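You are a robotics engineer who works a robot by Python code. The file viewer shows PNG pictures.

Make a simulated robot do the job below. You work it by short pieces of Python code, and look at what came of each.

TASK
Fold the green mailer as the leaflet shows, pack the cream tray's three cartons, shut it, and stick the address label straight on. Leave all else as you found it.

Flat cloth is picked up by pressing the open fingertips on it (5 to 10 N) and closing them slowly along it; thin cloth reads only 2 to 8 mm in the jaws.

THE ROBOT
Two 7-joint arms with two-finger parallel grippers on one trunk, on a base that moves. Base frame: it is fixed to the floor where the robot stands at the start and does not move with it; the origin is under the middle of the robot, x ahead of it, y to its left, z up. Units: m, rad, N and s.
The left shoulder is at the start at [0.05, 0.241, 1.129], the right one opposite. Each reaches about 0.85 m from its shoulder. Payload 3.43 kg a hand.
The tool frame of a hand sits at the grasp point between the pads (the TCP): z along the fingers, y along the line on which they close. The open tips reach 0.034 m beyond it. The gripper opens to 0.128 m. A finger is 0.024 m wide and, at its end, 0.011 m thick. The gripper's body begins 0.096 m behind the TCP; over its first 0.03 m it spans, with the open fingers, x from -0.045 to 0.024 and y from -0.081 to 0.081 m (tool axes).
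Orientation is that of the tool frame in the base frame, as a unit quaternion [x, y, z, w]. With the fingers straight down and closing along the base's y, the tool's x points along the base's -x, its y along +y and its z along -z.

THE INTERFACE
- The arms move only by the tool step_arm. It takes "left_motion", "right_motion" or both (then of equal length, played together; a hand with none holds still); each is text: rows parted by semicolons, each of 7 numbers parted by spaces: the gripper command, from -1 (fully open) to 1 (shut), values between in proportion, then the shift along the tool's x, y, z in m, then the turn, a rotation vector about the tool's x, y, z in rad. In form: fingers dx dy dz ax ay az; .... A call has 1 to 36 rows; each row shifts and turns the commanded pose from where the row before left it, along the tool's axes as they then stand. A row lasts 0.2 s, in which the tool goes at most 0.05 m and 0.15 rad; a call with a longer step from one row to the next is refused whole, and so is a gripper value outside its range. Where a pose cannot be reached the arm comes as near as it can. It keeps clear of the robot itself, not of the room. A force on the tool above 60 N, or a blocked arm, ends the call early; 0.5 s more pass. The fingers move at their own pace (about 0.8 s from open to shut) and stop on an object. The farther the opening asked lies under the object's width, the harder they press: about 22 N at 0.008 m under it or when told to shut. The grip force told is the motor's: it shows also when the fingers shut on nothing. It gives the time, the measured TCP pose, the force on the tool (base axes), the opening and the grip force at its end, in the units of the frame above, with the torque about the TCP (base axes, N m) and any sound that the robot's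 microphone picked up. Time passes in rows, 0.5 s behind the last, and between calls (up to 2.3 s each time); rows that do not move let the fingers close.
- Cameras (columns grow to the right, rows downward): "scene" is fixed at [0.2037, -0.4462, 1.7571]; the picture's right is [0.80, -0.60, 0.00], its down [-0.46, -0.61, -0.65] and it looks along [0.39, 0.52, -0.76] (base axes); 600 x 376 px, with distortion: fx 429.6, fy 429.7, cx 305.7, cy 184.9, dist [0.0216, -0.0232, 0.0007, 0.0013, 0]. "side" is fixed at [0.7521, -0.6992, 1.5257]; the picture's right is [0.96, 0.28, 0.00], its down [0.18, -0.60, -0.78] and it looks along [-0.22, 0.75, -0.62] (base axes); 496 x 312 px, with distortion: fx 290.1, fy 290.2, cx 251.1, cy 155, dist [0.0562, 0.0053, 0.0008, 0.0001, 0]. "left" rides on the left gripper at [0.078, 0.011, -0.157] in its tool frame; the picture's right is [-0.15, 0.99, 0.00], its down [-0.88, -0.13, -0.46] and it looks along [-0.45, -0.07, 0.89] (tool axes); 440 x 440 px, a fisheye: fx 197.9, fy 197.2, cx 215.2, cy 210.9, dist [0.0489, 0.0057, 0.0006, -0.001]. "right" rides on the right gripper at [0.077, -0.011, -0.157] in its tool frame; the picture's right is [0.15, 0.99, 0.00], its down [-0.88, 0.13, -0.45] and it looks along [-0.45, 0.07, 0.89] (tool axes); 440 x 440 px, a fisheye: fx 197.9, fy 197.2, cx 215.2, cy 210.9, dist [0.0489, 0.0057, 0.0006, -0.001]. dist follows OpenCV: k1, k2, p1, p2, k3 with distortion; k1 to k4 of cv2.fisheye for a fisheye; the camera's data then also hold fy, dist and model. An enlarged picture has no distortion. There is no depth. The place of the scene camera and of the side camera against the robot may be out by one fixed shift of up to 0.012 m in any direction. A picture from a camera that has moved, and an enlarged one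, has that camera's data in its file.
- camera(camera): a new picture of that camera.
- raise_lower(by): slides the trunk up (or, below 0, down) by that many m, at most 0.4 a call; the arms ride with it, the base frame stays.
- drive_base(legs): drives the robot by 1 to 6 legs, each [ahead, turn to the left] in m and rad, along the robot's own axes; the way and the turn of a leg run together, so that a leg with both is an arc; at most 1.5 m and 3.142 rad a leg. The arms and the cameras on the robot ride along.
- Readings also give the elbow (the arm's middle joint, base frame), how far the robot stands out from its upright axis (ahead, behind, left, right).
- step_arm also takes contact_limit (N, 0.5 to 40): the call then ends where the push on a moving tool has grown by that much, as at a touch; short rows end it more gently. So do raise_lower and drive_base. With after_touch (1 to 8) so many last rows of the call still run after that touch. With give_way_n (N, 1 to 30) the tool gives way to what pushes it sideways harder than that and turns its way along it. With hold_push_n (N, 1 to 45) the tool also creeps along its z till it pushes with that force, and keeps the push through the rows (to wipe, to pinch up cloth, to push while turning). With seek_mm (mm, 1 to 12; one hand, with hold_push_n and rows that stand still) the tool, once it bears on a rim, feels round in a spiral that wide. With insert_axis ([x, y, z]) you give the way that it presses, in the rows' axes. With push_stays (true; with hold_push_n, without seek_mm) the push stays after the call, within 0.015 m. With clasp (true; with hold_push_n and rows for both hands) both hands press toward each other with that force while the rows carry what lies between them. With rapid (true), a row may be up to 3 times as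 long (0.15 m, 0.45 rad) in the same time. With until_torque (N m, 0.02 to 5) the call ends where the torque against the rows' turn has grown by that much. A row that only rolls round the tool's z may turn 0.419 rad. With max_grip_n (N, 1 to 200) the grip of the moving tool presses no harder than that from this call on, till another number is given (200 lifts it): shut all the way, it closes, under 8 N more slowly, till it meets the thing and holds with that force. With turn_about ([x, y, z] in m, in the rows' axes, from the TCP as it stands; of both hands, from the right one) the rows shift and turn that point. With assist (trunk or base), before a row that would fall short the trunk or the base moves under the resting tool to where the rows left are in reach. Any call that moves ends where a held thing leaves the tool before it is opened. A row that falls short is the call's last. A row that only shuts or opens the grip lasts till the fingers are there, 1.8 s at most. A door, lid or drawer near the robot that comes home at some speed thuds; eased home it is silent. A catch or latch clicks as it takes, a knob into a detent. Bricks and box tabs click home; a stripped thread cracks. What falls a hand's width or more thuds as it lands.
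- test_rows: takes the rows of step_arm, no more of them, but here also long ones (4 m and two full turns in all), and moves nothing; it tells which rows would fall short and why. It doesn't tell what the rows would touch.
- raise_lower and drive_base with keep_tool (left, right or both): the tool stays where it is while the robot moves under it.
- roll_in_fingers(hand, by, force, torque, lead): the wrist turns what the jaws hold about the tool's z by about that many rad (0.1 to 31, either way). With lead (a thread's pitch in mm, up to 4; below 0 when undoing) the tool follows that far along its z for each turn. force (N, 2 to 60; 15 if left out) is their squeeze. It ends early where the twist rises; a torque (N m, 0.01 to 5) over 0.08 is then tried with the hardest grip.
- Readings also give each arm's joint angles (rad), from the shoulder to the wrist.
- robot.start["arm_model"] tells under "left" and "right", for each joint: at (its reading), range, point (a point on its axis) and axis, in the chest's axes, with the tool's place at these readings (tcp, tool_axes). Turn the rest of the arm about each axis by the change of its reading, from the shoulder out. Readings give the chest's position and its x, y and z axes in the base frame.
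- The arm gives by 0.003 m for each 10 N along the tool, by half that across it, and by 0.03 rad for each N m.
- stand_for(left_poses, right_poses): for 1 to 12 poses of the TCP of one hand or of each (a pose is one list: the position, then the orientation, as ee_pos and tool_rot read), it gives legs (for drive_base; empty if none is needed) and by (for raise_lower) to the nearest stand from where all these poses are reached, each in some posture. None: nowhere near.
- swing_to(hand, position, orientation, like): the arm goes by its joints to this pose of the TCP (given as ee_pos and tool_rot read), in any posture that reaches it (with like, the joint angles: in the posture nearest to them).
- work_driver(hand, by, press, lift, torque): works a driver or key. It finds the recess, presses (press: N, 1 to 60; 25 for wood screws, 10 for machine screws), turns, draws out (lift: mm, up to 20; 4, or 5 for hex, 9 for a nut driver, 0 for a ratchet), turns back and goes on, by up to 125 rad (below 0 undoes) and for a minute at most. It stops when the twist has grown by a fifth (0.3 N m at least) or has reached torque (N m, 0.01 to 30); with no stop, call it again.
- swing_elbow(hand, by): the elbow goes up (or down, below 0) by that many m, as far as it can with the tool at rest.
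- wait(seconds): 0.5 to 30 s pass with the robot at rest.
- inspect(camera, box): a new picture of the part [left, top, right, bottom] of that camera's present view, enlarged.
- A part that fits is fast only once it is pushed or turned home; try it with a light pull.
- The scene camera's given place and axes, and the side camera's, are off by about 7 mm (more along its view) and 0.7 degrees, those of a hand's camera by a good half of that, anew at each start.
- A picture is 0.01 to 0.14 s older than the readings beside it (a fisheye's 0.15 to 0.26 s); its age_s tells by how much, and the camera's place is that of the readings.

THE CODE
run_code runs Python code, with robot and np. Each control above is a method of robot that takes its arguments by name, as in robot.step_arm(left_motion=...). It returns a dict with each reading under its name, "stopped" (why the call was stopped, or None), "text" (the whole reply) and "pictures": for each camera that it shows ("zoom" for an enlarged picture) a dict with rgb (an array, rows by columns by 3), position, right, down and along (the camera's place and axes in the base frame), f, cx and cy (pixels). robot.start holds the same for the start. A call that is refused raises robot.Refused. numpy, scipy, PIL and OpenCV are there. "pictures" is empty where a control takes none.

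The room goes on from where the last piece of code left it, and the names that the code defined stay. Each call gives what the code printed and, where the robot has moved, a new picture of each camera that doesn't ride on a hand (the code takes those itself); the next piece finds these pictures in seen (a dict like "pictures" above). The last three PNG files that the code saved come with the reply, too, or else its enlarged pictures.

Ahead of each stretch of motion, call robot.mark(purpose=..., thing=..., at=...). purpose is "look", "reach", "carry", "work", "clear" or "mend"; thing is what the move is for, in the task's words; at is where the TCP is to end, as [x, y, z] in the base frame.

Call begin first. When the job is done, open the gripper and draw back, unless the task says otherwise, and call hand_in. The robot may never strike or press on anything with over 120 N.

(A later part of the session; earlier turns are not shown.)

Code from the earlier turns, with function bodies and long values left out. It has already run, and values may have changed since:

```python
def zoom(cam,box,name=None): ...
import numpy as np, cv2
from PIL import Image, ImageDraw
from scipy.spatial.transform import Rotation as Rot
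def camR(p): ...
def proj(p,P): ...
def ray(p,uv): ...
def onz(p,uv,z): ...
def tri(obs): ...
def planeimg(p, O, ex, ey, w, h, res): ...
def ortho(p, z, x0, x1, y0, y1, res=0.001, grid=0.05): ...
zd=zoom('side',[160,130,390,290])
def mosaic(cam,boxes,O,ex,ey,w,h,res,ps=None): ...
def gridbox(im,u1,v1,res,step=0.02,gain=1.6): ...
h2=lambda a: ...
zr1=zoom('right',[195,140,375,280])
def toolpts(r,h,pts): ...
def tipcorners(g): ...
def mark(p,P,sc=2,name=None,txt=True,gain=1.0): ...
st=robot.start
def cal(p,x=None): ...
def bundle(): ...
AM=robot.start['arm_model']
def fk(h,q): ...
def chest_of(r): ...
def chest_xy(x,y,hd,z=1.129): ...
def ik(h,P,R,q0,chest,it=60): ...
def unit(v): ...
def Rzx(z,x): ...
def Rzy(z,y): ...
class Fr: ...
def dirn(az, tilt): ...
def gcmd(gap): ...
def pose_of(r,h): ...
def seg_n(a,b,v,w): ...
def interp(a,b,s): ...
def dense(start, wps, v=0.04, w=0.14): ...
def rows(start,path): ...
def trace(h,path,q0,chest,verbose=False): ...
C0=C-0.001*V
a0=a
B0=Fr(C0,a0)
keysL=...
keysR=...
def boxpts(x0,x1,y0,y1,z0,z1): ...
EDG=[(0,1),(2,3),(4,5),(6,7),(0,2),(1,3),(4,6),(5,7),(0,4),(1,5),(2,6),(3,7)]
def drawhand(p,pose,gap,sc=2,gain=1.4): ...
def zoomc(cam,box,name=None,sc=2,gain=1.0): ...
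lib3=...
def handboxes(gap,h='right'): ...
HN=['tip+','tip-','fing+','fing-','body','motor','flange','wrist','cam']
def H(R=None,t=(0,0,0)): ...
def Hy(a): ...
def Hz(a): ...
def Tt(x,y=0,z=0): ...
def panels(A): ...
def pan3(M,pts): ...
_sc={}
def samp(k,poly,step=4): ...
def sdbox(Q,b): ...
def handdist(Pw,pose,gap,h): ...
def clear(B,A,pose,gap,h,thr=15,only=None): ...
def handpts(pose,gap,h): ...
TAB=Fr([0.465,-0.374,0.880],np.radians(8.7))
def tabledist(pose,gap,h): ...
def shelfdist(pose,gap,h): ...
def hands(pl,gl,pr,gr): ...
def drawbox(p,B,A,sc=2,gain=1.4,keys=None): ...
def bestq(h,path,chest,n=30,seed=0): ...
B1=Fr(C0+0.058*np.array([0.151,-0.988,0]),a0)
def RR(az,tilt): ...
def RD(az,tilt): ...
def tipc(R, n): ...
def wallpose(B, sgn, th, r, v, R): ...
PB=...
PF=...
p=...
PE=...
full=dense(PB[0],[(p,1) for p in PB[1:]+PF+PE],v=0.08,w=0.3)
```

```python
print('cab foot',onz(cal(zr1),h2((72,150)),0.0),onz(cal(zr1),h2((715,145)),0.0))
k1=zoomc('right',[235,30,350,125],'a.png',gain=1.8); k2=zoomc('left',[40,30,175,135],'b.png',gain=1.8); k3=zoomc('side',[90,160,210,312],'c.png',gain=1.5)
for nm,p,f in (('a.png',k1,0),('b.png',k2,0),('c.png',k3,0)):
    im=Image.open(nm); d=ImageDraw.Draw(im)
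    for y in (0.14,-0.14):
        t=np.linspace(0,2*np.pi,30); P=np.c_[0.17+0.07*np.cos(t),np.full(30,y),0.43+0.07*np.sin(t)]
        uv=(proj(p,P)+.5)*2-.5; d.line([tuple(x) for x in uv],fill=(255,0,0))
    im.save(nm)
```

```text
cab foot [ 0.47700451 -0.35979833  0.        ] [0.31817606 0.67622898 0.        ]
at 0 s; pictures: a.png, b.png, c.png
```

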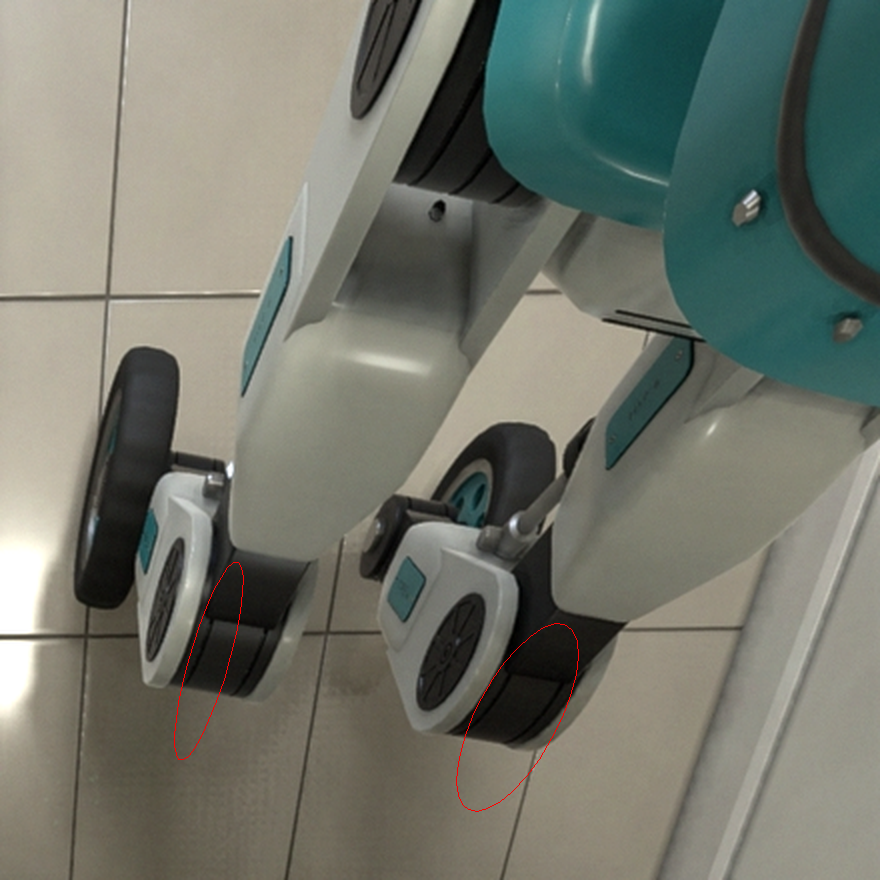

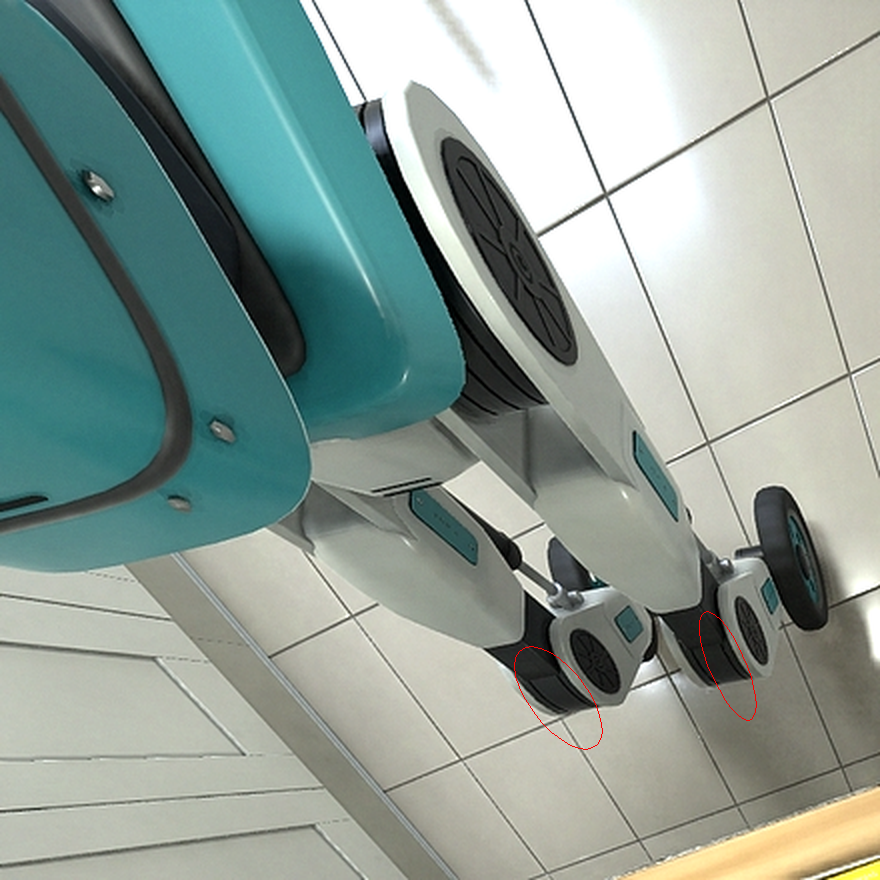

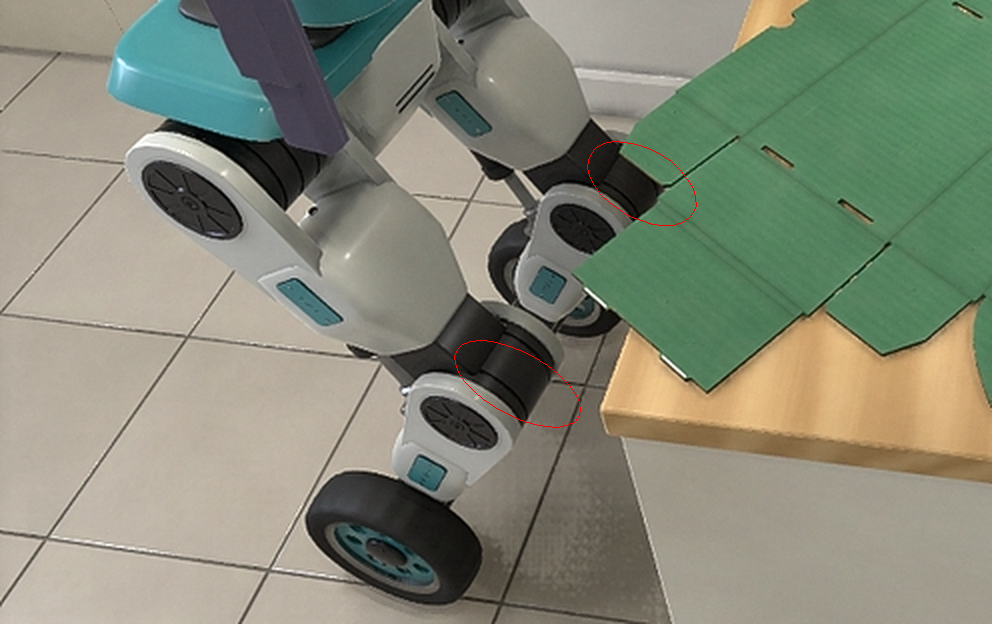

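```python
def show(r,hs=('left','right')):
    print('t',r['time_s'],'stopped:',r['stopped'])
    for h in hs: print(h,r[h+'_ee_pos'],r[h+'_tool_rot'],'F',r[h+'_force'],'T',r[h+'_wrist_torque'],'gap',r[h+'_finger_gap'],r[h+'_grasp_force'],'q',np.round(r[h+'_joint angles'],2).tolist())
    ex=[l for l in r['text'].split('\n') if not any(l.startswith(k) for k in ('time_s','left_','right_','trunk travel','robot x','stands out','chest '))]
    print(' | '.join(ex), '| chest',r['chest position'])
robot.mark(purpose='reach',thing='green mailer',at=[0.577,0.407,1.116])
r=robot.drive_base(legs=[[0.10,-0.17]]); cur=r; show(r); print(r['robot x, y, heading'])
```

```text
t 1.6 stopped: None
left [0.5797, 0.4072, 1.1148] [0.085, 0.996, 0.0, -0.001] F [-0.6, 0.5, 0.1] T [0.02, -0.04, 0.0] gap 0.1281 0.0 q [-0.22, 2.13, 0.38, 1.44, 2.1, -1.74, 0.09]
right [0.4454, -0.4345, 1.1789] [0.086, 0.996, 0.001, 0.001] F [0.2, -0.4, 0.4] T [0.02, -0.03, -0.02] gap 0.1282 0.0 q [2.49, 0.96, -1.94, 1.48, -1.08, 2.01, -2.6]
 | chest [0.1023, -0.0095, 1.1288]
[0.1006, -0.0095, -0.171]
at 2 s; pictures: scene, side
```

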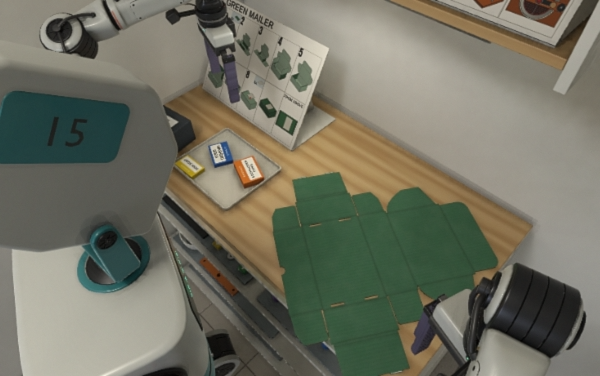

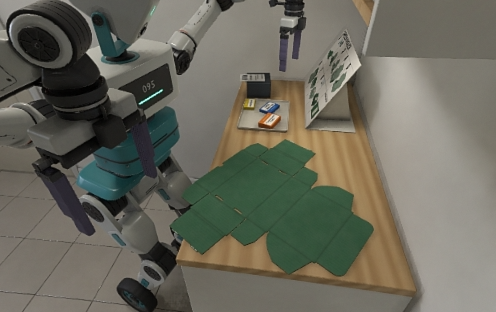

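```python
def test(h,path,start=None):
    s=start or pose_of(cur,h)
    r=robot.test_rows(**{h+'_motion':rows(s,path)}); print(r['text']); return r
GH=gcmd(0.080)
RL0=RD(0,55); EDGE=(12,0,34)
Lpre=B0.pose((5,0,20),RL0,EDGE)
pL=dense(pose_of(cur,'left'),[(Lpre,GH)],v=0.045); print(len(pL))
test('left',pL)
pR=dense(pose_of(cur,'right'),[(PB[0],1)],v=0.045); print(len(pR)); test('right',pR)
ch=chest_of(cur)
for x in bestq('left',[Lpre,B1.pose((5,0,0),RL0,EDGE),B1.pose((5,0,0),RD(0,25),EDGE),B1.pose((5,0,0),RD(0,0),EDGE)],ch,n=16): print(x)
```

```text
12
left hand would fall short: row 11, 12 (row 11: joint 1, 2 at its end (1 is at the shoulder); short by 0.021 m and 0.035 rad; another posture of the arm reaches the last pose; with assist the robot looks for a place from which the rows are in reach)
18
every row is in reach
(np.float64(0.0), np.float64(-0.23), [1.3, 0.46, -1.57, 2.28, 0.35, -1.59, 1.51], [1.47, -0.05, -1.32, 1.08, 1.36, -1.75, 0.84], np.float64(1.04))
(np.float64(0.0), np.float64(-0.23), [1.37, 0.46, -1.64, 2.28, 0.38, -1.57, 1.57], [1.51, -0.04, -1.38, 1.08, 1.43, -1.71, 0.84], np.float64(1.06))
(np.float64(0.0), np.float64(-0.23), [1.51, 0.44, -1.75, 2.28, 0.43, -1.52, 1.68], [1.58, -0.03, -1.5, 1.08, 1.55, -1.63, 0.85], np.float64(1.09))
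(np.float64(0.0), np.float64(-0.23), [1.54, 0.44, -1.78, 2.28, 0.44, -1.51, 1.71], [1.6, -0.03, -1.53, 1.08, 1.58, -1.62, 0.85], np.float64(1.1))
(np.float64(0.0), np.float64(-0.23), [1.55, 0.44, -1.79, 2.28, 0.44, -1.5, 1.72], [1.6, -0.03, -1.54, 1.08, 1.59, -1.61, 0.85], np.float64(1.1))
(np.float64(0.0), np.float64(-0.23), [1.57, 0.43, -1.81, 2.28, 0.45, -1.5, 1.74], [1.62, -0.03, -1.56, 1.08, 1.61, -1.6, 0.85], np.float64(1.11))
(np.float64(0.0), np.float64(-0.23), [1.77, 0.37, -1.99, 2.28, 0.51, -1.4, 1.92], [1.73, -0.04, -1.75, 1.08, 1.8, -1.48, 0.84], np.float64(1.16))
(np.float64(0.0), np.float64(-0.23), [1.95, 0.28, -2.14, 2.28, 0.56, -1.3, 2.09], [1.82, -0.06, -1.91, 1.08, 1.96, -1.39, 0.8], np.float64(1.2))
(np.float64(0.0), np.float64(-0.2), [1.65, 0.41, -1.89, 2.28, -2.67, 1.46, -1.33], [1.69, -0.03, -1.68, 1.08, -1.41, 1.52, -2.3], np.float64(1.14))
(np.float64(0.0), np.float64(-0.19), [1.16, 0.45, -1.44, 2.28, 0.29, -1.64, 1.38], [1.4, -0.07, -1.2, 1.08, 1.24, -1.82, 0.82], np.float64(1.0))
(np.float64(0.0), np.float64(-0.19), [1.6, 0.43, -1.84, 2.28, -2.68, 1.48, -1.38], [1.66, -0.03, -1.64, 1.08, -1.46, 1.55, -2.29], np.float64(1.13))
(np.float64(0.0), np.float64(-0.14), [1.47, 0.45, -1.72, 2.28, -2.73, 1.53, -1.49], [1.6, -0.03, -1.54, 1.08, -1.56, 1.61, -2.29], np.float64(1.1))
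(np.float64(0.0), np.float64(-0.11), [0.84, 0.38, -1.17, 2.28, 0.13, -1.7, 1.08], [1.33, -0.1, -1.07, 1.08, 1.09, -1.9, 0.78], np.float64(0.93))
(np.float64(0.0), np.float64(-0.11), [1.39, 0.46, -1.65, 2.28, -2.76, 1.56, -1.56], [1.57, -0.03, -1.48, 1.08, -1.62, 1.65, -2.29], np.float64(1.08))
(np.float64(0.0), np.float64(-0.09), [0.49, 0.16, -0.87, 2.28, -0.11, -1.7, 0.66], [1.31, -0.11, -1.04, 1.08, 1.05, -1.91, 0.77], np.float64(0.86))
(np.float64(0.244), np.float64(-0.04), [0.19, -0.15, -0.65, 2.28, 2.81, 1.61, -2.91], [0.95, -0.36, -0.17, 1.09, 2.82, 1.97, -2.96], np.float64(0.83))
at 2 s; pictures: scene, side
```

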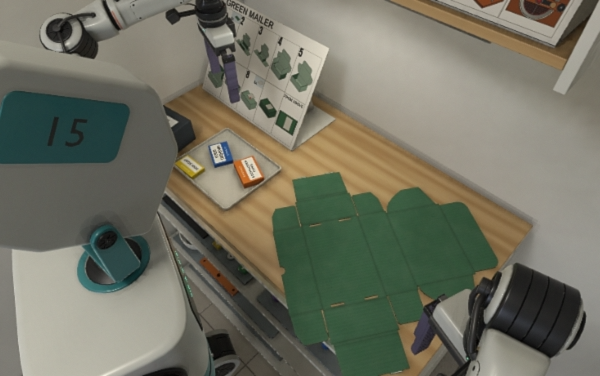

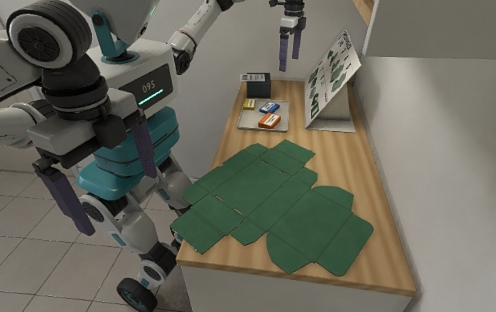

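```python
def quat(R): return Rot.from_matrix(R).as_quat().round(5).tolist()
def preview(h,q1,q0=None,gap=0.128):
    q0=np.array(cur[h+'_joint angles'] if q0 is None else q0); c,Rc=chest_of(cur)
    for s in np.linspace(0,1,11):
        p,R,pts,ax=fk(h,q0+(np.array(q1)-q0)*s); P=Rc@p+c; R=Rc@R; hp=handpts((P,R),gap,h)
        print(round(s,1),P.round(3),R[:,2].round(2),'low',hp[:,2].min().round(3),'elbow',(Rc@pts[3]+c).round(2),'wrist',(Rc@pts[5]+c).round(2))
Lsw=B0.pose((-5,50,110),RD(-10,45),EDGE)
q,e,pts=ik('left',*Lsw,[1.5,0.5,-1.7,2.2,0.5,-1.5,1.6],ch); print(q.round(2),e,Lsw[0]); preview('left',q); qsw=q
```

```text
[ 1.73  0.75 -1.5   2.27  1.06 -1.29  1.19] 5.413034619853997e-05 [ 0.57637465 -0.02243632  1.0244647 ]
0.0 [0.581 0.408 1.115] [ 0. -0. -1.] low 1.081 elbow [0.29 0.47 1.29] wrist [0.58 0.41 1.35]
0.1 [0.566 0.447 1.08 ] [ 0.04 -0.02 -1.  ] low 1.044 elbow [0.26 0.49 1.26] wrist [0.56 0.45 1.32]
0.2 [0.56  0.458 1.036] [ 0.07 -0.05 -1.  ] low 0.997 elbow [0.25 0.51 1.22] wrist [0.54 0.47 1.27]
0.3 [0.566 0.442 0.992] [ 0.11 -0.09 -0.99] low 0.949 elbow [0.25 0.52 1.17] wrist [0.54 0.46 1.23]
0.4 [0.582 0.4   0.958] [ 0.15 -0.14 -0.98] low 0.911 elbow [0.26 0.52 1.13] wrist [0.55 0.43 1.19]
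0.5 [0.604 0.338 0.94 ] [ 0.21 -0.18 -0.96] low 0.89 elbow [0.29 0.51 1.1 ] wrist [0.55 0.38 1.17]
0.6 [0.623 0.263 0.94 ] [ 0.28 -0.22 -0.94] low 0.888 elbow [0.33 0.5  1.08] wrist [0.56 0.31 1.16]
0.7 [0.632 0.182 0.955] [ 0.36 -0.26 -0.9 ] low 0.904 elbow [0.37 0.47 1.08] wrist [0.55 0.24 1.17]
0.8 [0.627 0.103 0.98 ] [ 0.44 -0.31 -0.84] low 0.931 elbow [0.41 0.44 1.1 ] wrist [0.52 0.18 1.18]
0.9 [0.607 0.033 1.006] [ 0.52 -0.35 -0.78] low 0.963 elbow [0.44 0.41 1.13] wrist [0.49 0.12 1.19]
1.0 [ 0.576 -0.022  1.024] [ 0.58 -0.4  -0.71] low 0.992 elbow [0.46 0.37 1.17] wrist [0.44 0.07 1.19]
at 2 s; pictures: none, as the robot has not moved
```

```python
def swingstat(h,q1,q0=None):
    q0=np.array(cur[h+'_joint angles'] if q0 is None else q0); c,Rc=chest_of(cur); Ps=[]
    for s in np.linspace(0,1,21):
        p,R,pts,ax=fk(h,q0+(np.array(q1)-q0)*s); Ps.append(Rc@p+c)
    Ps=np.array(Ps); return Ps[:,2].min().round(3),Ps[:,0].max().round(3),np.linalg.norm(np.diff(Ps,axis=0),axis=1).sum().round(3)
for tip,az,tl in (((-60,100,200),-10,30),((-60,150,200),0,25),((-40,60,170),-5,40),((-90,180,210),5,20)):
    ps=B0.pose(tip,RD(az,tl),EDGE)
    for q1 in (1.0,1.4,1.8):
        q,e,pts=ik('left',*ps,[q1,0.7,-q1+0.2,2.1,1.1,-1.5,1.0],ch); print(tip,ps[0].round(3),q.round(2),round(e,3),pts[3].round(2),swingstat('left',q))
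```

```text
(-60, 100, 200) [0.555 0.041 1.117] [ 1.66  0.7  -0.96  2.07  1.52 -1.81  0.89] 0.0 [0.47 0.36 1.16] (np.float64(1.008), np.float64(0.591), np.float64(0.527))
(-60, 100, 200) [0.555 0.041 1.117] [ 1.71  0.73 -1.02  2.07  1.55 -1.76  0.89] 0.0 [0.46 0.37 1.17] (np.float64(1.011), np.float64(0.592), np.float64(0.524))
(-60, 100, 200) [0.555 0.041 1.117] [ 1.96  0.8  -1.33  2.07  1.67 -1.56  0.88] 0.0 [0.44 0.39 1.22] (np.float64(1.021), np.float64(0.599), np.float64(0.517))
(-60, 150, 200) [0.578 0.084 1.118] [ 1.68  0.75 -0.99  1.97  1.54 -1.89  0.92] 0.0 [0.46 0.38 1.17] (np.float64(1.01), np.float64(0.596), np.float64(0.495))
(-60, 150, 200) [0.578 0.084 1.118] [ 1.74  0.77 -1.05  1.97  1.57 -1.85  0.92] 0.0 [0.45 0.38 1.18] (np.float64(1.012), np.float64(0.596), np.float64(0.493))
(-60, 150, 200) [0.578 0.084 1.118] [ 1.98  0.84 -1.36  1.97  1.69 -1.66  0.91] 0.0 [0.43 0.4  1.22] (np.float64(1.018), np.float64(0.599), np.float64(0.487))
(-40, 60, 170) [ 5.510e-01 -1.000e-03  1.086e+00] [ 1.45  0.55 -0.9   2.24  1.17 -1.87  1.09] 0.0 [0.49 0.32 1.11] (np.float64(0.961), np.float64(0.595), np.float64(0.615))
(-40, 60, 170) [ 5.510e-01 -1.000e-03  1.086e+00] [ 1.62  0.65 -1.08  2.24  1.26 -1.71  1.15] 0.0 [0.48 0.35 1.15] (np.float64(0.975), np.float64(0.6), np.float64(0.6))
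(-40, 60, 170) [ 5.510e-01 -1.000e-03  1.086e+00] [ 1.88  0.72 -1.37  2.24  1.36 -1.49  1.21] 0.0 [0.45 0.37 1.21] (np.float64(0.988), np.float64(0.608), np.float64(0.588))
(-90, 180, 210) [0.566 0.122 1.128] [ 1.88  0.86 -1.18  1.94  1.72 -1.87  0.95] 0.0 [0.43 0.4  1.2 ] (np.float64(1.028), np.float64(0.581), np.float64(0.445))
(-90, 180, 210) [0.566 0.122 1.128] [ 1.78  0.83 -1.05  1.94  1.67 -1.94  0.96] 0.0 [0.44 0.4  1.18] (np.float64(1.026), np.float64(0.581), np.float64(0.447))
(-90, 180, 210) [0.566 0.122 1.128] [ 2.03  0.89 -1.36  1.94  1.78 -1.77  0.93] 0.0 [0.42 0.41 1.23] (np.float64(1.03), np.float64(0.583), np.float64(0.445))
at 2 s; pictures: none, as the robot has not moved
```

```python
lib4 = r'''
def flow(start,wps,v=0.045,w=0.14,n=None,ease=True,grip=None,rnd=0.0):
    # rows through the poses wps at most v m and w rad a row, easing in and out; rnd: round the corners (m)
    ks=[start[:2]]+[p[:2] for p in wps]
    L=[max(np.linalg.norm(b[0]-a[0]),np.linalg.norm(Rot.from_matrix(a[1].T@b[1]).as_rotvec())*v/w,1e-6) for a,b in zip(ks,ks[1:])]
    S=np.r_[0,np.cumsum(L)]
    def at0(s):
        s=min(max(s,0),S[-1]); i=min(np.searchsorted(S,s,side='right')-1,len(L)-1); return interp(ks[i],ks[i+1],(s-S[i])/L[i])
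    def at(s):
        d=min(rnd,s,S[-1]-s)
        if d<=1e-5: return at0(s)
        ps=[at0(s+d*k) for k in np.linspace(-1,1,7)]
        return np.mean([p[0] for p in ps],0),Rot.from_matrix([p[1] for p in ps]).mean().as_matrix()
    def prof(m):
        u=np.ones(m)
        if ease and m>=4: u[0]=u[-1]=0.5
        return u
    m=n or 1
    while not n and prof(m).sum()*v<S[-1]-1e-6: m+=1
    u=np.cumsum(prof(m)); u=u/u[-1]*S[-1]
    return [at(s)+(grip,) for s in u]
CMD={}; GRIP={'left':-1.,'right':-1.}
def here(h): return pose_of(cur,h)
def go(left=None,right=None,quiet=False,base=None,**kw):
    global cur
    paths={h:p for h,p in (('left',left),('right',right)) if p}
    n=max(len(p) for p in paths.values()); args={}
    for h,p in paths.items():
        p=list(p)+[p[-1]]*(n-len(p)); p=[(a[0],a[1],GRIP[h] if a[2] is None else a[2]) for a in p]
        args[h+'_motion']=rows((base or {}).get(h) or here(h),p); paths[h]=p
    cur=robot.step_arm(**args,**kw)
    for h,p in paths.items(): CMD[h]=p[-1][:2]; GRIP[h]=p[-1][2]
    if not quiet:
        show(cur,list(paths))
        for h in paths:
            P,R=here(h); print(h,'err mm',((P-CMD[h][0])*1000).round(1),'deg',np.degrees(Rot.from_matrix(R@CMD[h][1].T).as_rotvec()).round(2))
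    return cur
def test(h,path):
    p=[(a[0],a[1],GRIP[h] if a[2] is None else a[2]) for a in path]
    r=robot.test_rows(**{h+'_motion':rows(here(h),p)}); print(h,len(path),'rows:',r['text']); return 'every row is in reach' in r['text']
def mk(purpose,thing,pose): robot.mark(purpose=purpose,thing=thing,at=[round(float(x),4) for x in pose[0]])
def tipof(B,pose,off=(0,0,34)): return B.b(pose[0]+pose[1]@np.array(off,float)/1000).round(1)
'''
open('lib4.py','w').write(lib4); exec(lib4)
Lsw=B0.pose((-60,100,200),RD(-10,30),EDGE); Lpre=B0.pose((5,0,10),RL0,EDGE)
mk('reach','green mailer',Lpre)
cur=robot.swing_to(hand='left',position=Lsw[0].round(4).tolist(),orientation=quat(Lsw[1]),like=[1.96,0.8,-1.33,2.07,1.67,-1.56,0.88]); show(cur)
pR=flow(here('right'),[PB[0]],grip=1); pL=flow(here('left'),[Lpre],grip=GH,n=len(pR))
print([tabledist(p,0,'right') for p in pR]); print([hands(a,.08,b,0)[0] for a,b in zip(pL,pR)])
if test('left',pL) and test('right',pR): go(pL,pR)
```

```text
t 6.1 stopped: None
left [0.5564, 0.0411, 1.1189] [0.288, 0.922, -0.076, 0.249] F [0.2, -0.5, -0.1] T [-0.03, 0.0, 0.01] gap 0.1281 0.1 q [1.92, 0.8, -1.28, 2.07, 1.64, -1.58, 0.89]
right [0.4458, -0.4346, 1.1786] [0.086, 0.996, 0.001, 0.001] F [0.7, 1.0, -0.3] T [-0.04, -0.01, 0.0] gap 0.1282 0.0 q [2.49, 0.96, -1.94, 1.49, -1.08, 2.0, -2.6]
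 | chest [0.1024, -0.0096, 1.1299]
[261.3, 245.1, 229.5, 213.4, 196.8, 180.7, 164.9, 149.7, 135.1, 121.2, 108.1, 96.2, 85.7, 77.2, 71.1, 67.4, 66.3, 68.1, 70.4]
[np.float64(377.4), np.float64(378.2), np.float64(381.6), np.float64(378.4), np.float64(366.9), np.float64(356.3), np.float64(346.7), np.float64(338.3), np.float64(331.1), np.float64(325.3), np.float64(320.8), np.float64(314.4), np.float64(309.3), np.float64(305.8), np.float64(304.0), np.float64(303.8), np.float64(305.2), np.float64(308.2), np.float64(310.2)]
left 19 rows: every row is in reach
right 19 rows: every row is in reach
t 10.5 stopped: None
left [0.5546, -0.073, 0.9193] [0.187, 0.868, -0.1, 0.45] F [-0.5, -0.7, 0.4] T [0.0, 0.02, -0.02] gap 0.0803 0.0 q [1.47, 0.44, -1.76, 2.28, 0.39, -1.52, 1.69]
right [0.6902, -0.4428, 0.871] [0.707, 0.296, 0.593, -0.248] F [-0.4, -0.5, 0.3] T [0.0, 0.0, 0.0] gap 0.0 17.4 q [1.21, 0.83, -1.75, 0.7, 0.24, 1.09, -2.02]
left joints allow a turn about the tool's z of: [3.316, -2.618] | right joints allow a turn about the tool's z of: [5.236, -1.047] | chest [0.1016, -0.0099, 1.1291]
left err mm [-3.7 -0.9 -2. ] deg [-0.22  0.24  0.25]
right err mm [-0.3 -1.7 -0.8] deg [-0.04  0.01  0.14]
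at 11 s; pictures: scene, side
```

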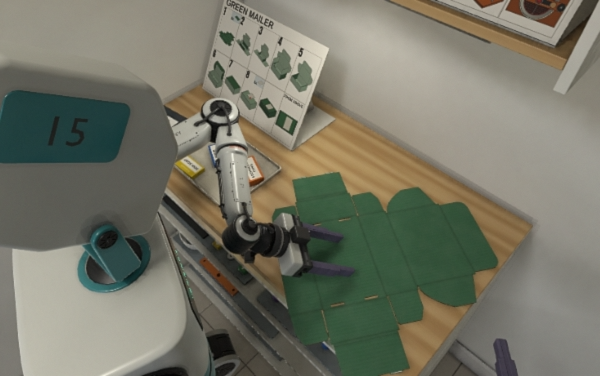

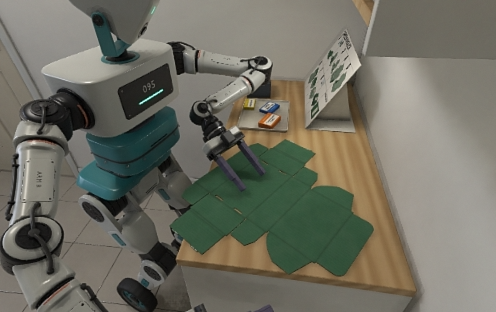

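```python
print(tipof(B0,here('left'),EDGE))
tg=B0.pose((6,0,-6),RL0,EDGE); mk('reach','green mailer',tg)
go(left=flow(here('left'),[tg],v=0.003,ease=False,grip=GH),contact_limit=4)
print(tipof(B0,here('left'),EDGE)); print(cur['text'])
```

```text
[ 2.  -2.4  8. ]
t 12.1 stopped: stopped in row 5 (left hand): the force on the tool changed by as much as was asked; the commanded pose now lies on the row's line, as far along as the tool got
left [0.5577, -0.0733, 0.9123] [0.19, 0.866, -0.098, 0.452] F [-0.1, 1.1, 0.5] T [-0.03, -0.01, 0.03] gap 0.0803 0.0 q [1.45, 0.44, -1.78, 2.26, 0.36, -1.51, 1.68]
left joints allow a turn about the tool's z of: [3.142, -2.618] | stopped in row 5 (left hand): the force on the tool changed by as much as was asked; the commanded pose now lies on the row's line, as far along as the tool got | chest [0.1015, -0.0099, 1.129]
left err mm [-1.5 -0.8  7. ] deg [ 0.06 -0.14  0.04]
[ 5.  -1.2  1.1]
time_s: 12.1
left_ee_pos: [0.5577, -0.0733, 0.9123]
left_tool_rot: [0.19, 0.866, -0.098, 0.452]
left_force: [-0.1, 1.1, 0.5]
left_wrist_torque: [-0.03, -0.01, 0.03]
left_finger_gap: 0.0803
left_grasp_force: 0.0
left_joint angles: [1.452, 0.442, -1.777, 2.26, 0.361, -1.511, 1.682]
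left_elbow: [0.4962, 0.2831, 1.0896]
right_ee_pos: [0.69, -0.4427, 0.8709]
right_tool_rot: [0.707, 0.297, 0.592, -0.248]
right_force: [-0.5, -0.3, -0.5]
right_wrist_torque: [0.02, 0.04, 0.0]
right_finger_gap: 0.0
right_grasp_force: 17.1
right_joint angles: [1.208, 0.827, -1.751, 0.698, 0.239, 1.089, -2.016]
right_elbow: [0.2771, -0.5017, 1.0465]
left joints allow a turn about the tool's z of: [3.142, -2.618]
trunk travel left (down, up): [-0.3, 0.101]
robot x, y, heading: [0.101, -0.0095, -0.171]
stands out: [0.682, 0.28, 0.416, 0.568]
chest position: [0.1015, -0.0099, 1.129]
chest axes: [[0.9852, -0.1713, 0.0002], [0.1713, 0.9852, 0.0], [-0.0001, 0.0001, 1.0]]
stopped in row 5 (left hand): the force on the tool changed by as much as was asked; the commanded pose now lies on the row's line, as far along as the tool got
at 12 s; pictures: scene, side
```

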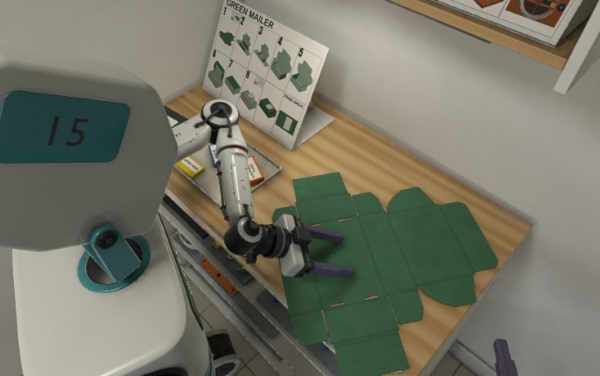

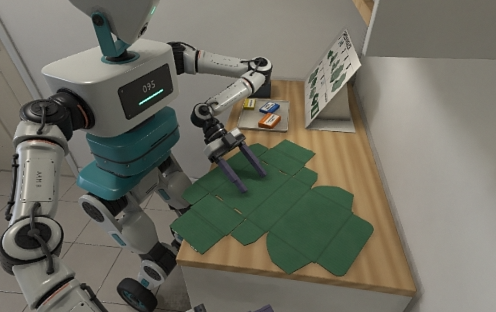

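```python
P,R=here('left'); tg=(P+0.058*np.array([0.151,-0.988,0]),R); mk('work','green mailer',tg)
path=[(P,R,GH)]*3+flow((P,R),[tg],v=0.010,grip=GH)
try:
    go(left=path,hold_push_n=10,insert_axis=(R.T@np.array([0,0,-1.])).round(4).tolist(),push_stays=True)
except robot.Refused as e: print('REF',e)
print(tipof(B1,here('left'),EDGE))
p=zoomc('side',[150,125,400,300]); drawbox(p,B1,{}).save('a.png')
```

```text
t 14.5 stopped: None
left [0.5681, -0.1316, 0.9113] [0.189, 0.863, -0.1, 0.457] F [-0.6, 0.6, 8.9] T [-0.06, -0.17, 0.01] gap 0.0803 0.1 q [1.42, 0.26, -1.73, 2.07, 0.37, -1.52, 1.66]
left joints allow a turn about the tool's z of: [2.967, -2.443] | chest [0.101, -0.0089, 1.1289]
left err mm [ 1.6 -1.  -1. ] deg [-0.39 -0.6  -0.01]
[ 7.3 -1.5  0.3]
at 15 s; pictures: scene, side, a.png
```

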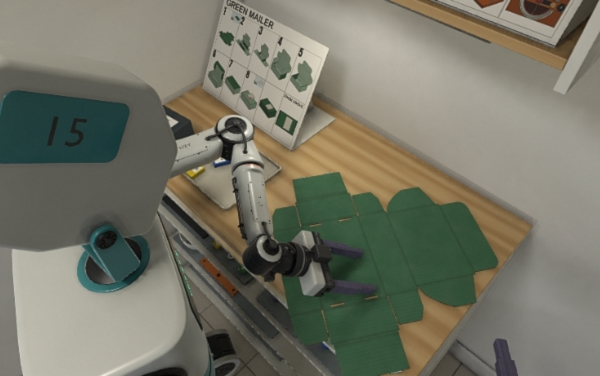

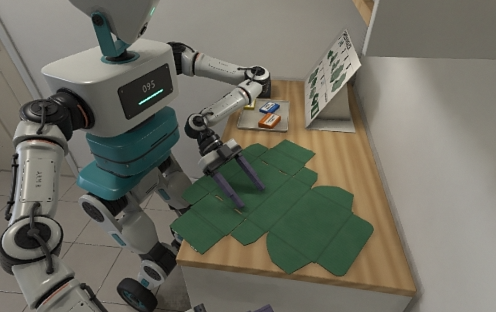

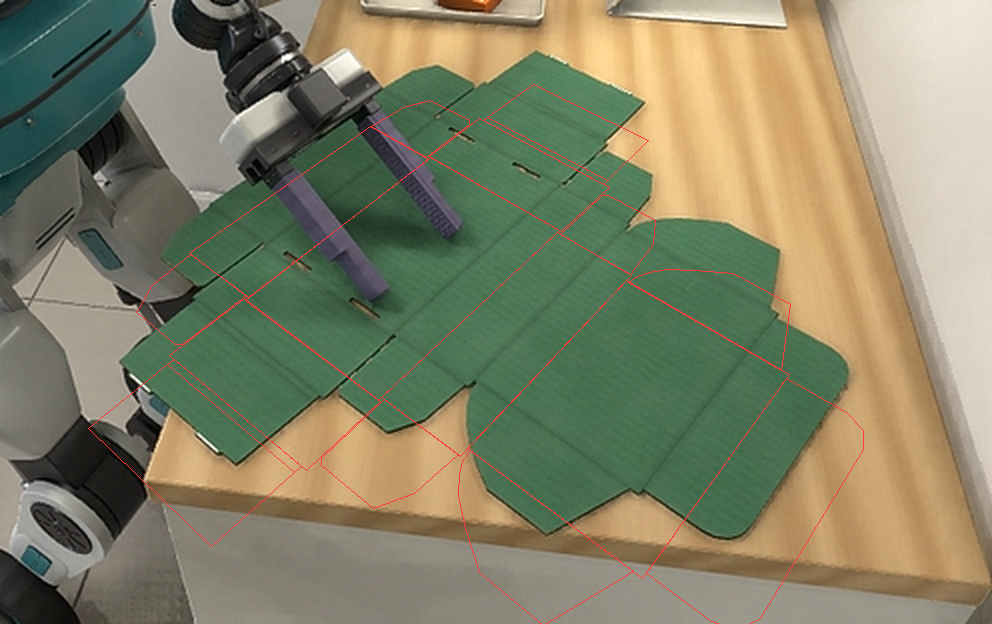

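```python
RF=Rzx(dirn(88,90),(1,0,0))
GF=gcmd(0.030)
Rpinch=B0.pose((-135,-104,-1),RF)
w1=B0.pose((10,-330,25),interp((np.zeros(3),RR(70,80)),(np.zeros(3),RF),0.55)[1])
w2=B0.pose((-130,-300,5),RF); w3=B0.pose((-142,-200,-1),RF)
pR=flow(here('right'),[w1,w2,w3,Rpinch],grip=GF,rnd=0.05,v=0.04)
RL1=RD(0,35); Lh=B1.pose((21,0,6),RL1,EDGE)
P,R=here('left'); pL=flow((P,R),[(P+[0,0,0.007],R),Lh],grip=GH,n=10)
for p in pR: print(tipof(B0,p),tabledist(p,.03,'right'),clear(B0,{},p,.03,'right'),hands(Lh,.08,p,.03))
test('right',pR); test('left',pL)
t=trace('right',pR,cur['right_joint angles'],chest_of(cur)); print(t[-1][0].round(2),max(x[1] for x in t))
```

```text
[ 251.  -256.7  -12.8] 55.5 {} (np.float64(214.5), 'tip-')
[ 212.9 -268.2   -7.2] 44.9 {} (np.float64(198.9), 'tip-')
[ 174.8 -279.8   -1.5] 33.3 {} (np.float64(190.0), 'tip-')
[ 136.7 -291.3    4.4] 23.0 {} (np.float64(189.1), 'tip-')
[  98.6 -302.9   10.4] 19.8 {} (np.float64(195.1), 'tip-')
[  60.6 -314.5   16.6] 20.4 {} (np.float64(203.3), 'tip-')
[  25.  -322.2   20.6] 12.5 {} (np.float64(211.7), 'tip-')
[  -7.1 -324.1   21.1] 19.7 {} (np.float64(214.1), 'tip-')
[ -35.6 -320.2   18.2] 38.7 {} (np.float64(211.2), 'tip-')
[ -62.9 -314.3   14.3] 59.7 {} (np.float64(209.6), 'tip-')
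[ -90.  -308.5   10.5] 80.9 {} (np.float64(211.0), 'tip-')
[-113.3 -297.3    7. ] 95.9 {} (np.float64(209.1), 'tip-')
[-128.9 -274.8    4. ] 97.7 {} (np.float64(197.2), 'tip-')
[-136.8 -241.     1.5] 86.0 {} (np.float64(175.9), 'tip-')
[-1.392e+02 -2.019e+02 -1.000e-01] 66.4 {} (np.float64(152.5), 'tip-')
[-138.9 -162.8   -0.9] 44.7 {'earFR': (np.float64(13.9), 'tip+')} (np.float64(133.2), 'tip-')
[-136.4 -123.6   -1. ] 21.0 {'earFR': (np.float64(14.0), 'tip+')} (np.float64(104.5), 'tip-')
[-135. -104.   -1.] 9.0 {'front': (np.float64(14.0), 'tip-'), 'earFR': (np.float64(14.0), 'fing+')} (np.float64(93.0), 'tip-')
right 18 rows: every row is in reach
left 10 rows: every row is in reach
[ 1.09  1.25 -2.06  2.17  0.7   0.62 -1.5 ] 3.463033568822683e-07
at 15 s; pictures: scene, side
```

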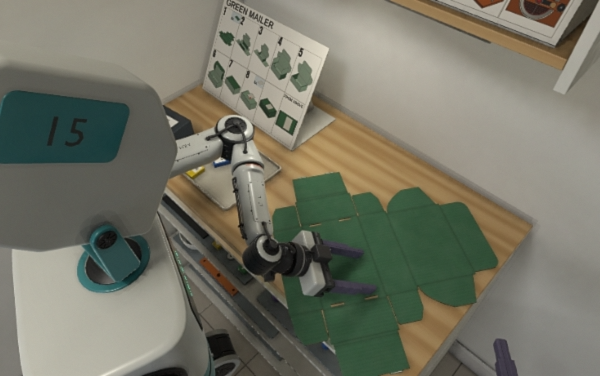

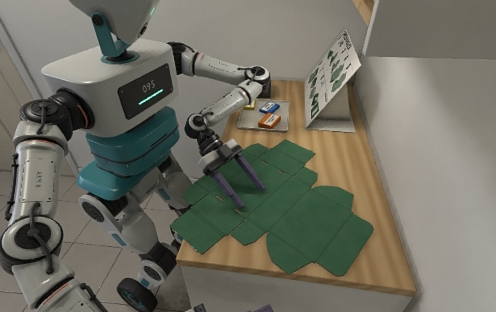

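```python
w1=B0.pose((10,-340,35),w1[1])
pR=flow(here('right'),[w1,w2,w3,B0.pose((-136,-107,-1),RF)],grip=GF,rnd=0.05,v=0.04)
mk('reach','green mailer',Rpinch)
go(pL,pR)
print(tipof(B0,here('right')),tipof(B1,here('left'),EDGE))
p=zoomc('side',[130,150,290,280]); drawbox(p,B0,{}).save('a.png')
p=zoomc('scene',[250,260,430,376]); drawbox(p,B0,{}).save('b.png')
```

```text
t 19.0 stopped: None
left [0.59, -0.1393, 0.9176] [0.206, 0.933, -0.064, 0.288] F [0.6, 0.1, 0.1] T [0.01, 0.03, 0.04] gap 0.0803 0.1 q [1.49, 0.22, -1.54, 1.8, 0.92, -1.45, 1.34]
right [0.3898, -0.1488, 0.8804] [-0.687, 0.163, -0.162, 0.689] F [-0.7, 0.1, 0.6] T [0.03, 0.0, -0.01] gap 0.03 0.0 q [0.79, 1.27, -1.73, 2.16, 0.53, 0.58, -1.35]
left joints allow a turn about the tool's z of: [4.712, -2.618] | right joints allow a turn about the tool's z of: [4.712, -3.142] | chest [0.1027, -0.0101, 1.1316]
left err mm [-1.8  1.5 -5.1] deg [ 0.25  0.64 -0.19]
right err mm [ 0.6  0.7 -0.5] deg [0.18 0.04 0.15]
[-135.8 -106.1   -1.5] [18.3  0.6  0.8]
at 19 s; pictures: scene, side, a.png, b.png
```

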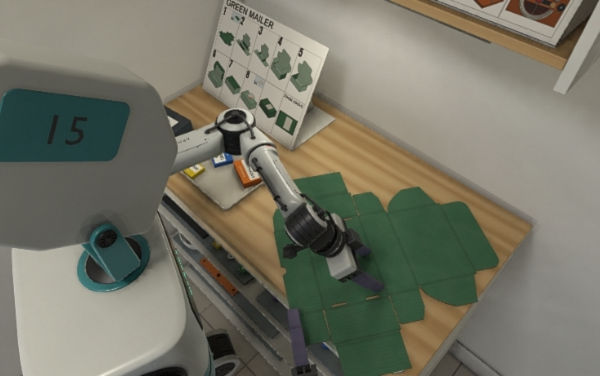

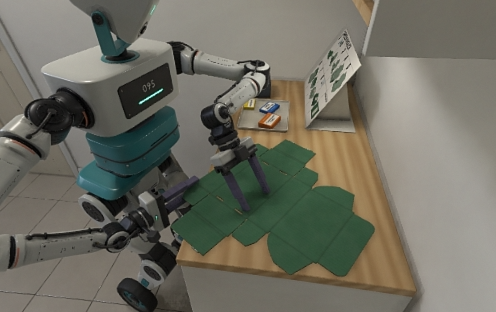

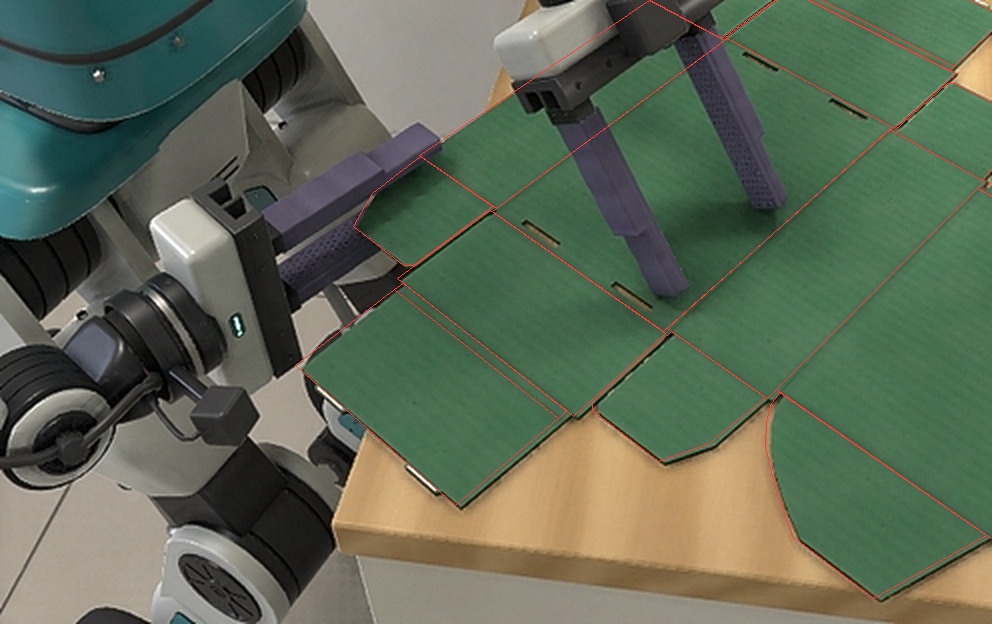

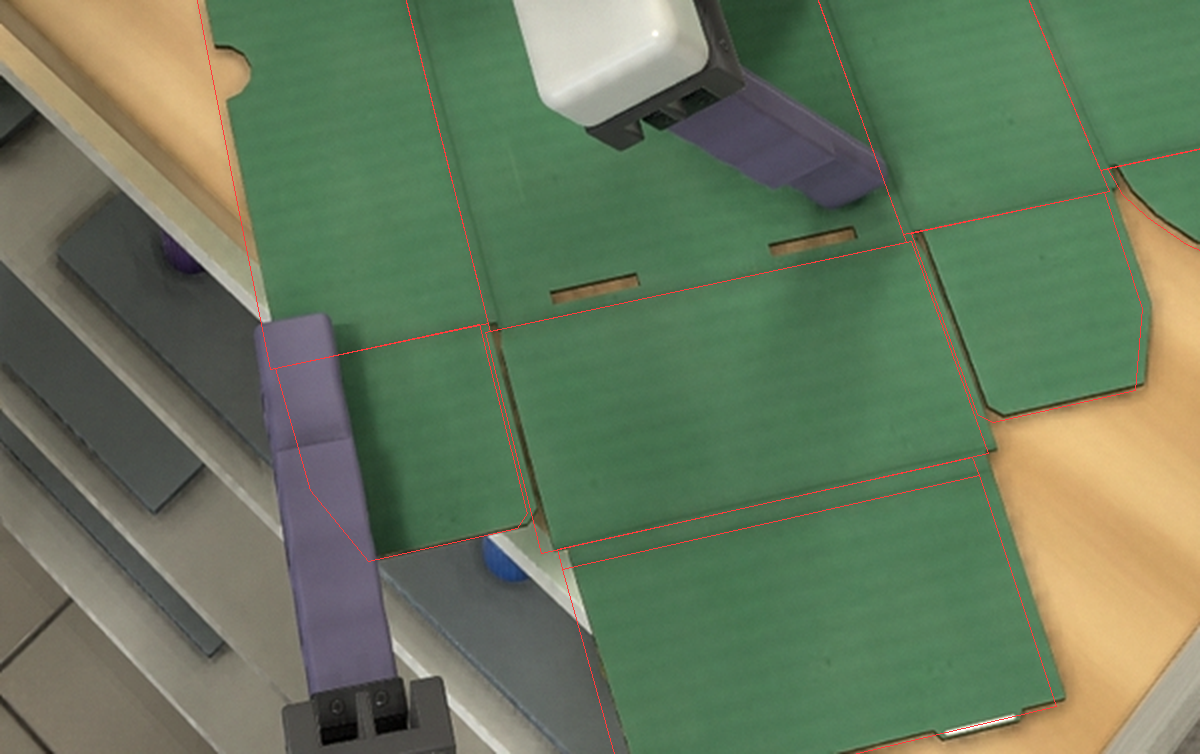

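```python
for B in (B0,B1): B.O[2]=0.8827
P,R=here('left'); pL=flow((P,R),[(P+[0.002,0,0.005],R)],n=3,grip=GH)
Rp=B0.pose((-134,-104,-1),RF); Rq=(Rp[0]+0.058*np.array([0.151,-0.988,0]),Rp[1])
pR=flow(here('right'),[Rp],n=2,grip=1)+[Rp+(1,)]*3+flow(Rp,[Rq],v=0.012,grip=1)
mk('carry','green mailer',Rq)
go(pL,pR)
print(tipof(B1,here('right')),tipof(B1,here('left'),EDGE))
p=zoomc('side',[150,125,400,312]); drawbox(p,B1,{}).save('a.png')
```

```text
t 21.6 stopped: None
left [0.5927, -0.1381, 0.921] [0.205, 0.933, -0.064, 0.288] F [-0.2, -0.2, 0.7] T [-0.02, -0.04, -0.03] gap 0.0803 0.0 q [1.5, 0.22, -1.54, 1.79, 0.92, -1.44, 1.33]
right [0.4009, -0.2062, 0.8825] [-0.687, 0.163, -0.162, 0.689] F [0.6, 0.4, -0.1] T [-0.03, 0.0, 0.05] gap 0.0028 22.4 q [0.86, 1.38, -1.74, 2.06, 0.38, 0.74, -1.14]
left joints allow a turn about the tool's z of: [4.712, -2.618] | right joints allow a turn about the tool's z of: [4.363, -1.92] | chest [0.1027, -0.0102, 1.1316]
left err mm [ 0.7  1.2 -1.6] deg [-0.03  0.01  0.11]
right err mm [-0.1 -1.3  0.8] deg [0.18 0.04 0.15]
[-1.337e+02 -1.052e+02 -1.000e-01] [20.2  2.8  3.5]
at 22 s; pictures: scene, side, a.png
```

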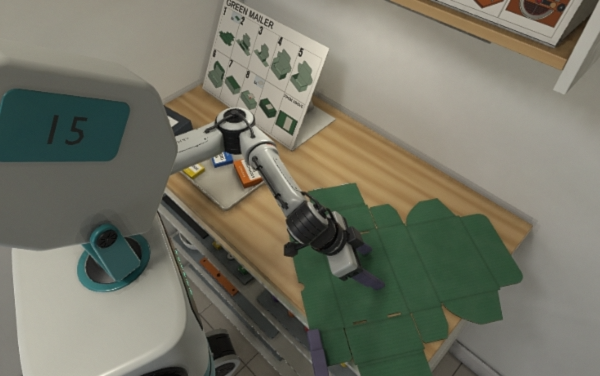

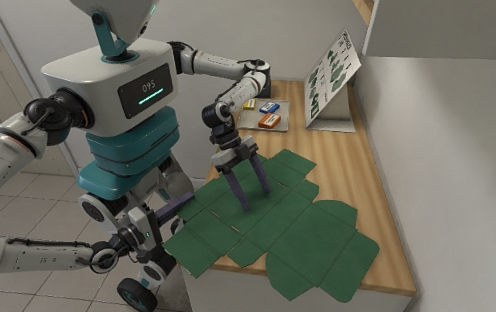

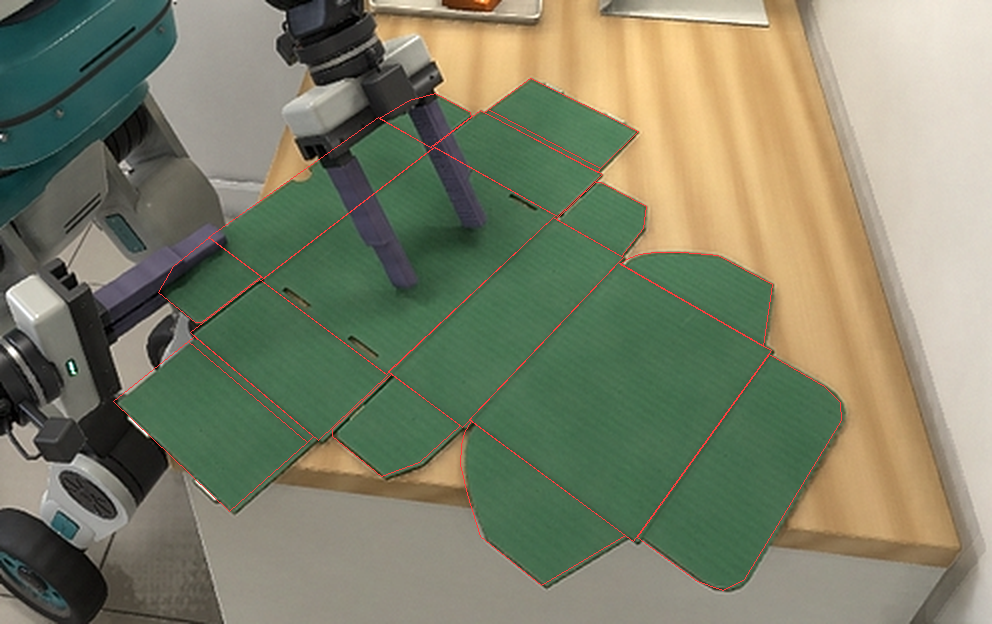

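```python
def topview(B,cam,boxes,u1,v1,hu,wv,res=0.0005,z=0,A=None,keys=None,gain=1.6):
    ps=[zoomc(cam,b) for b in boxes]
    im,_=mosaic(cam,None,B.w((u1,v1,z)),-B.R[:,1],-B.R[:,0],int(wv/1000/res),int(hu/1000/res),res,ps=ps)
    im=gridbox(im,u1/1000,v1/1000,res,gain=gain)
    if A is not None:
        d=ImageDraw.Draw(im,'RGBA')
        for k,(M,poly) in panels(A).items():
            if keys and k not in keys: continue
            Q=pan3(M,poly); uv=[((v1-q[1])/1000/res,(u1-q[0])/1000/res) for q in Q]; d.line(uv+[uv[0]],fill=(255,0,0,140))
    return im
topview(B1,'side',[[x,y,x+100,y+63] for x in (160,230,295) for y in (140,185,225,249)],370,290,540,580,A={}).save('a.png')
```

```text
at 22 s; pictures: a.png
```

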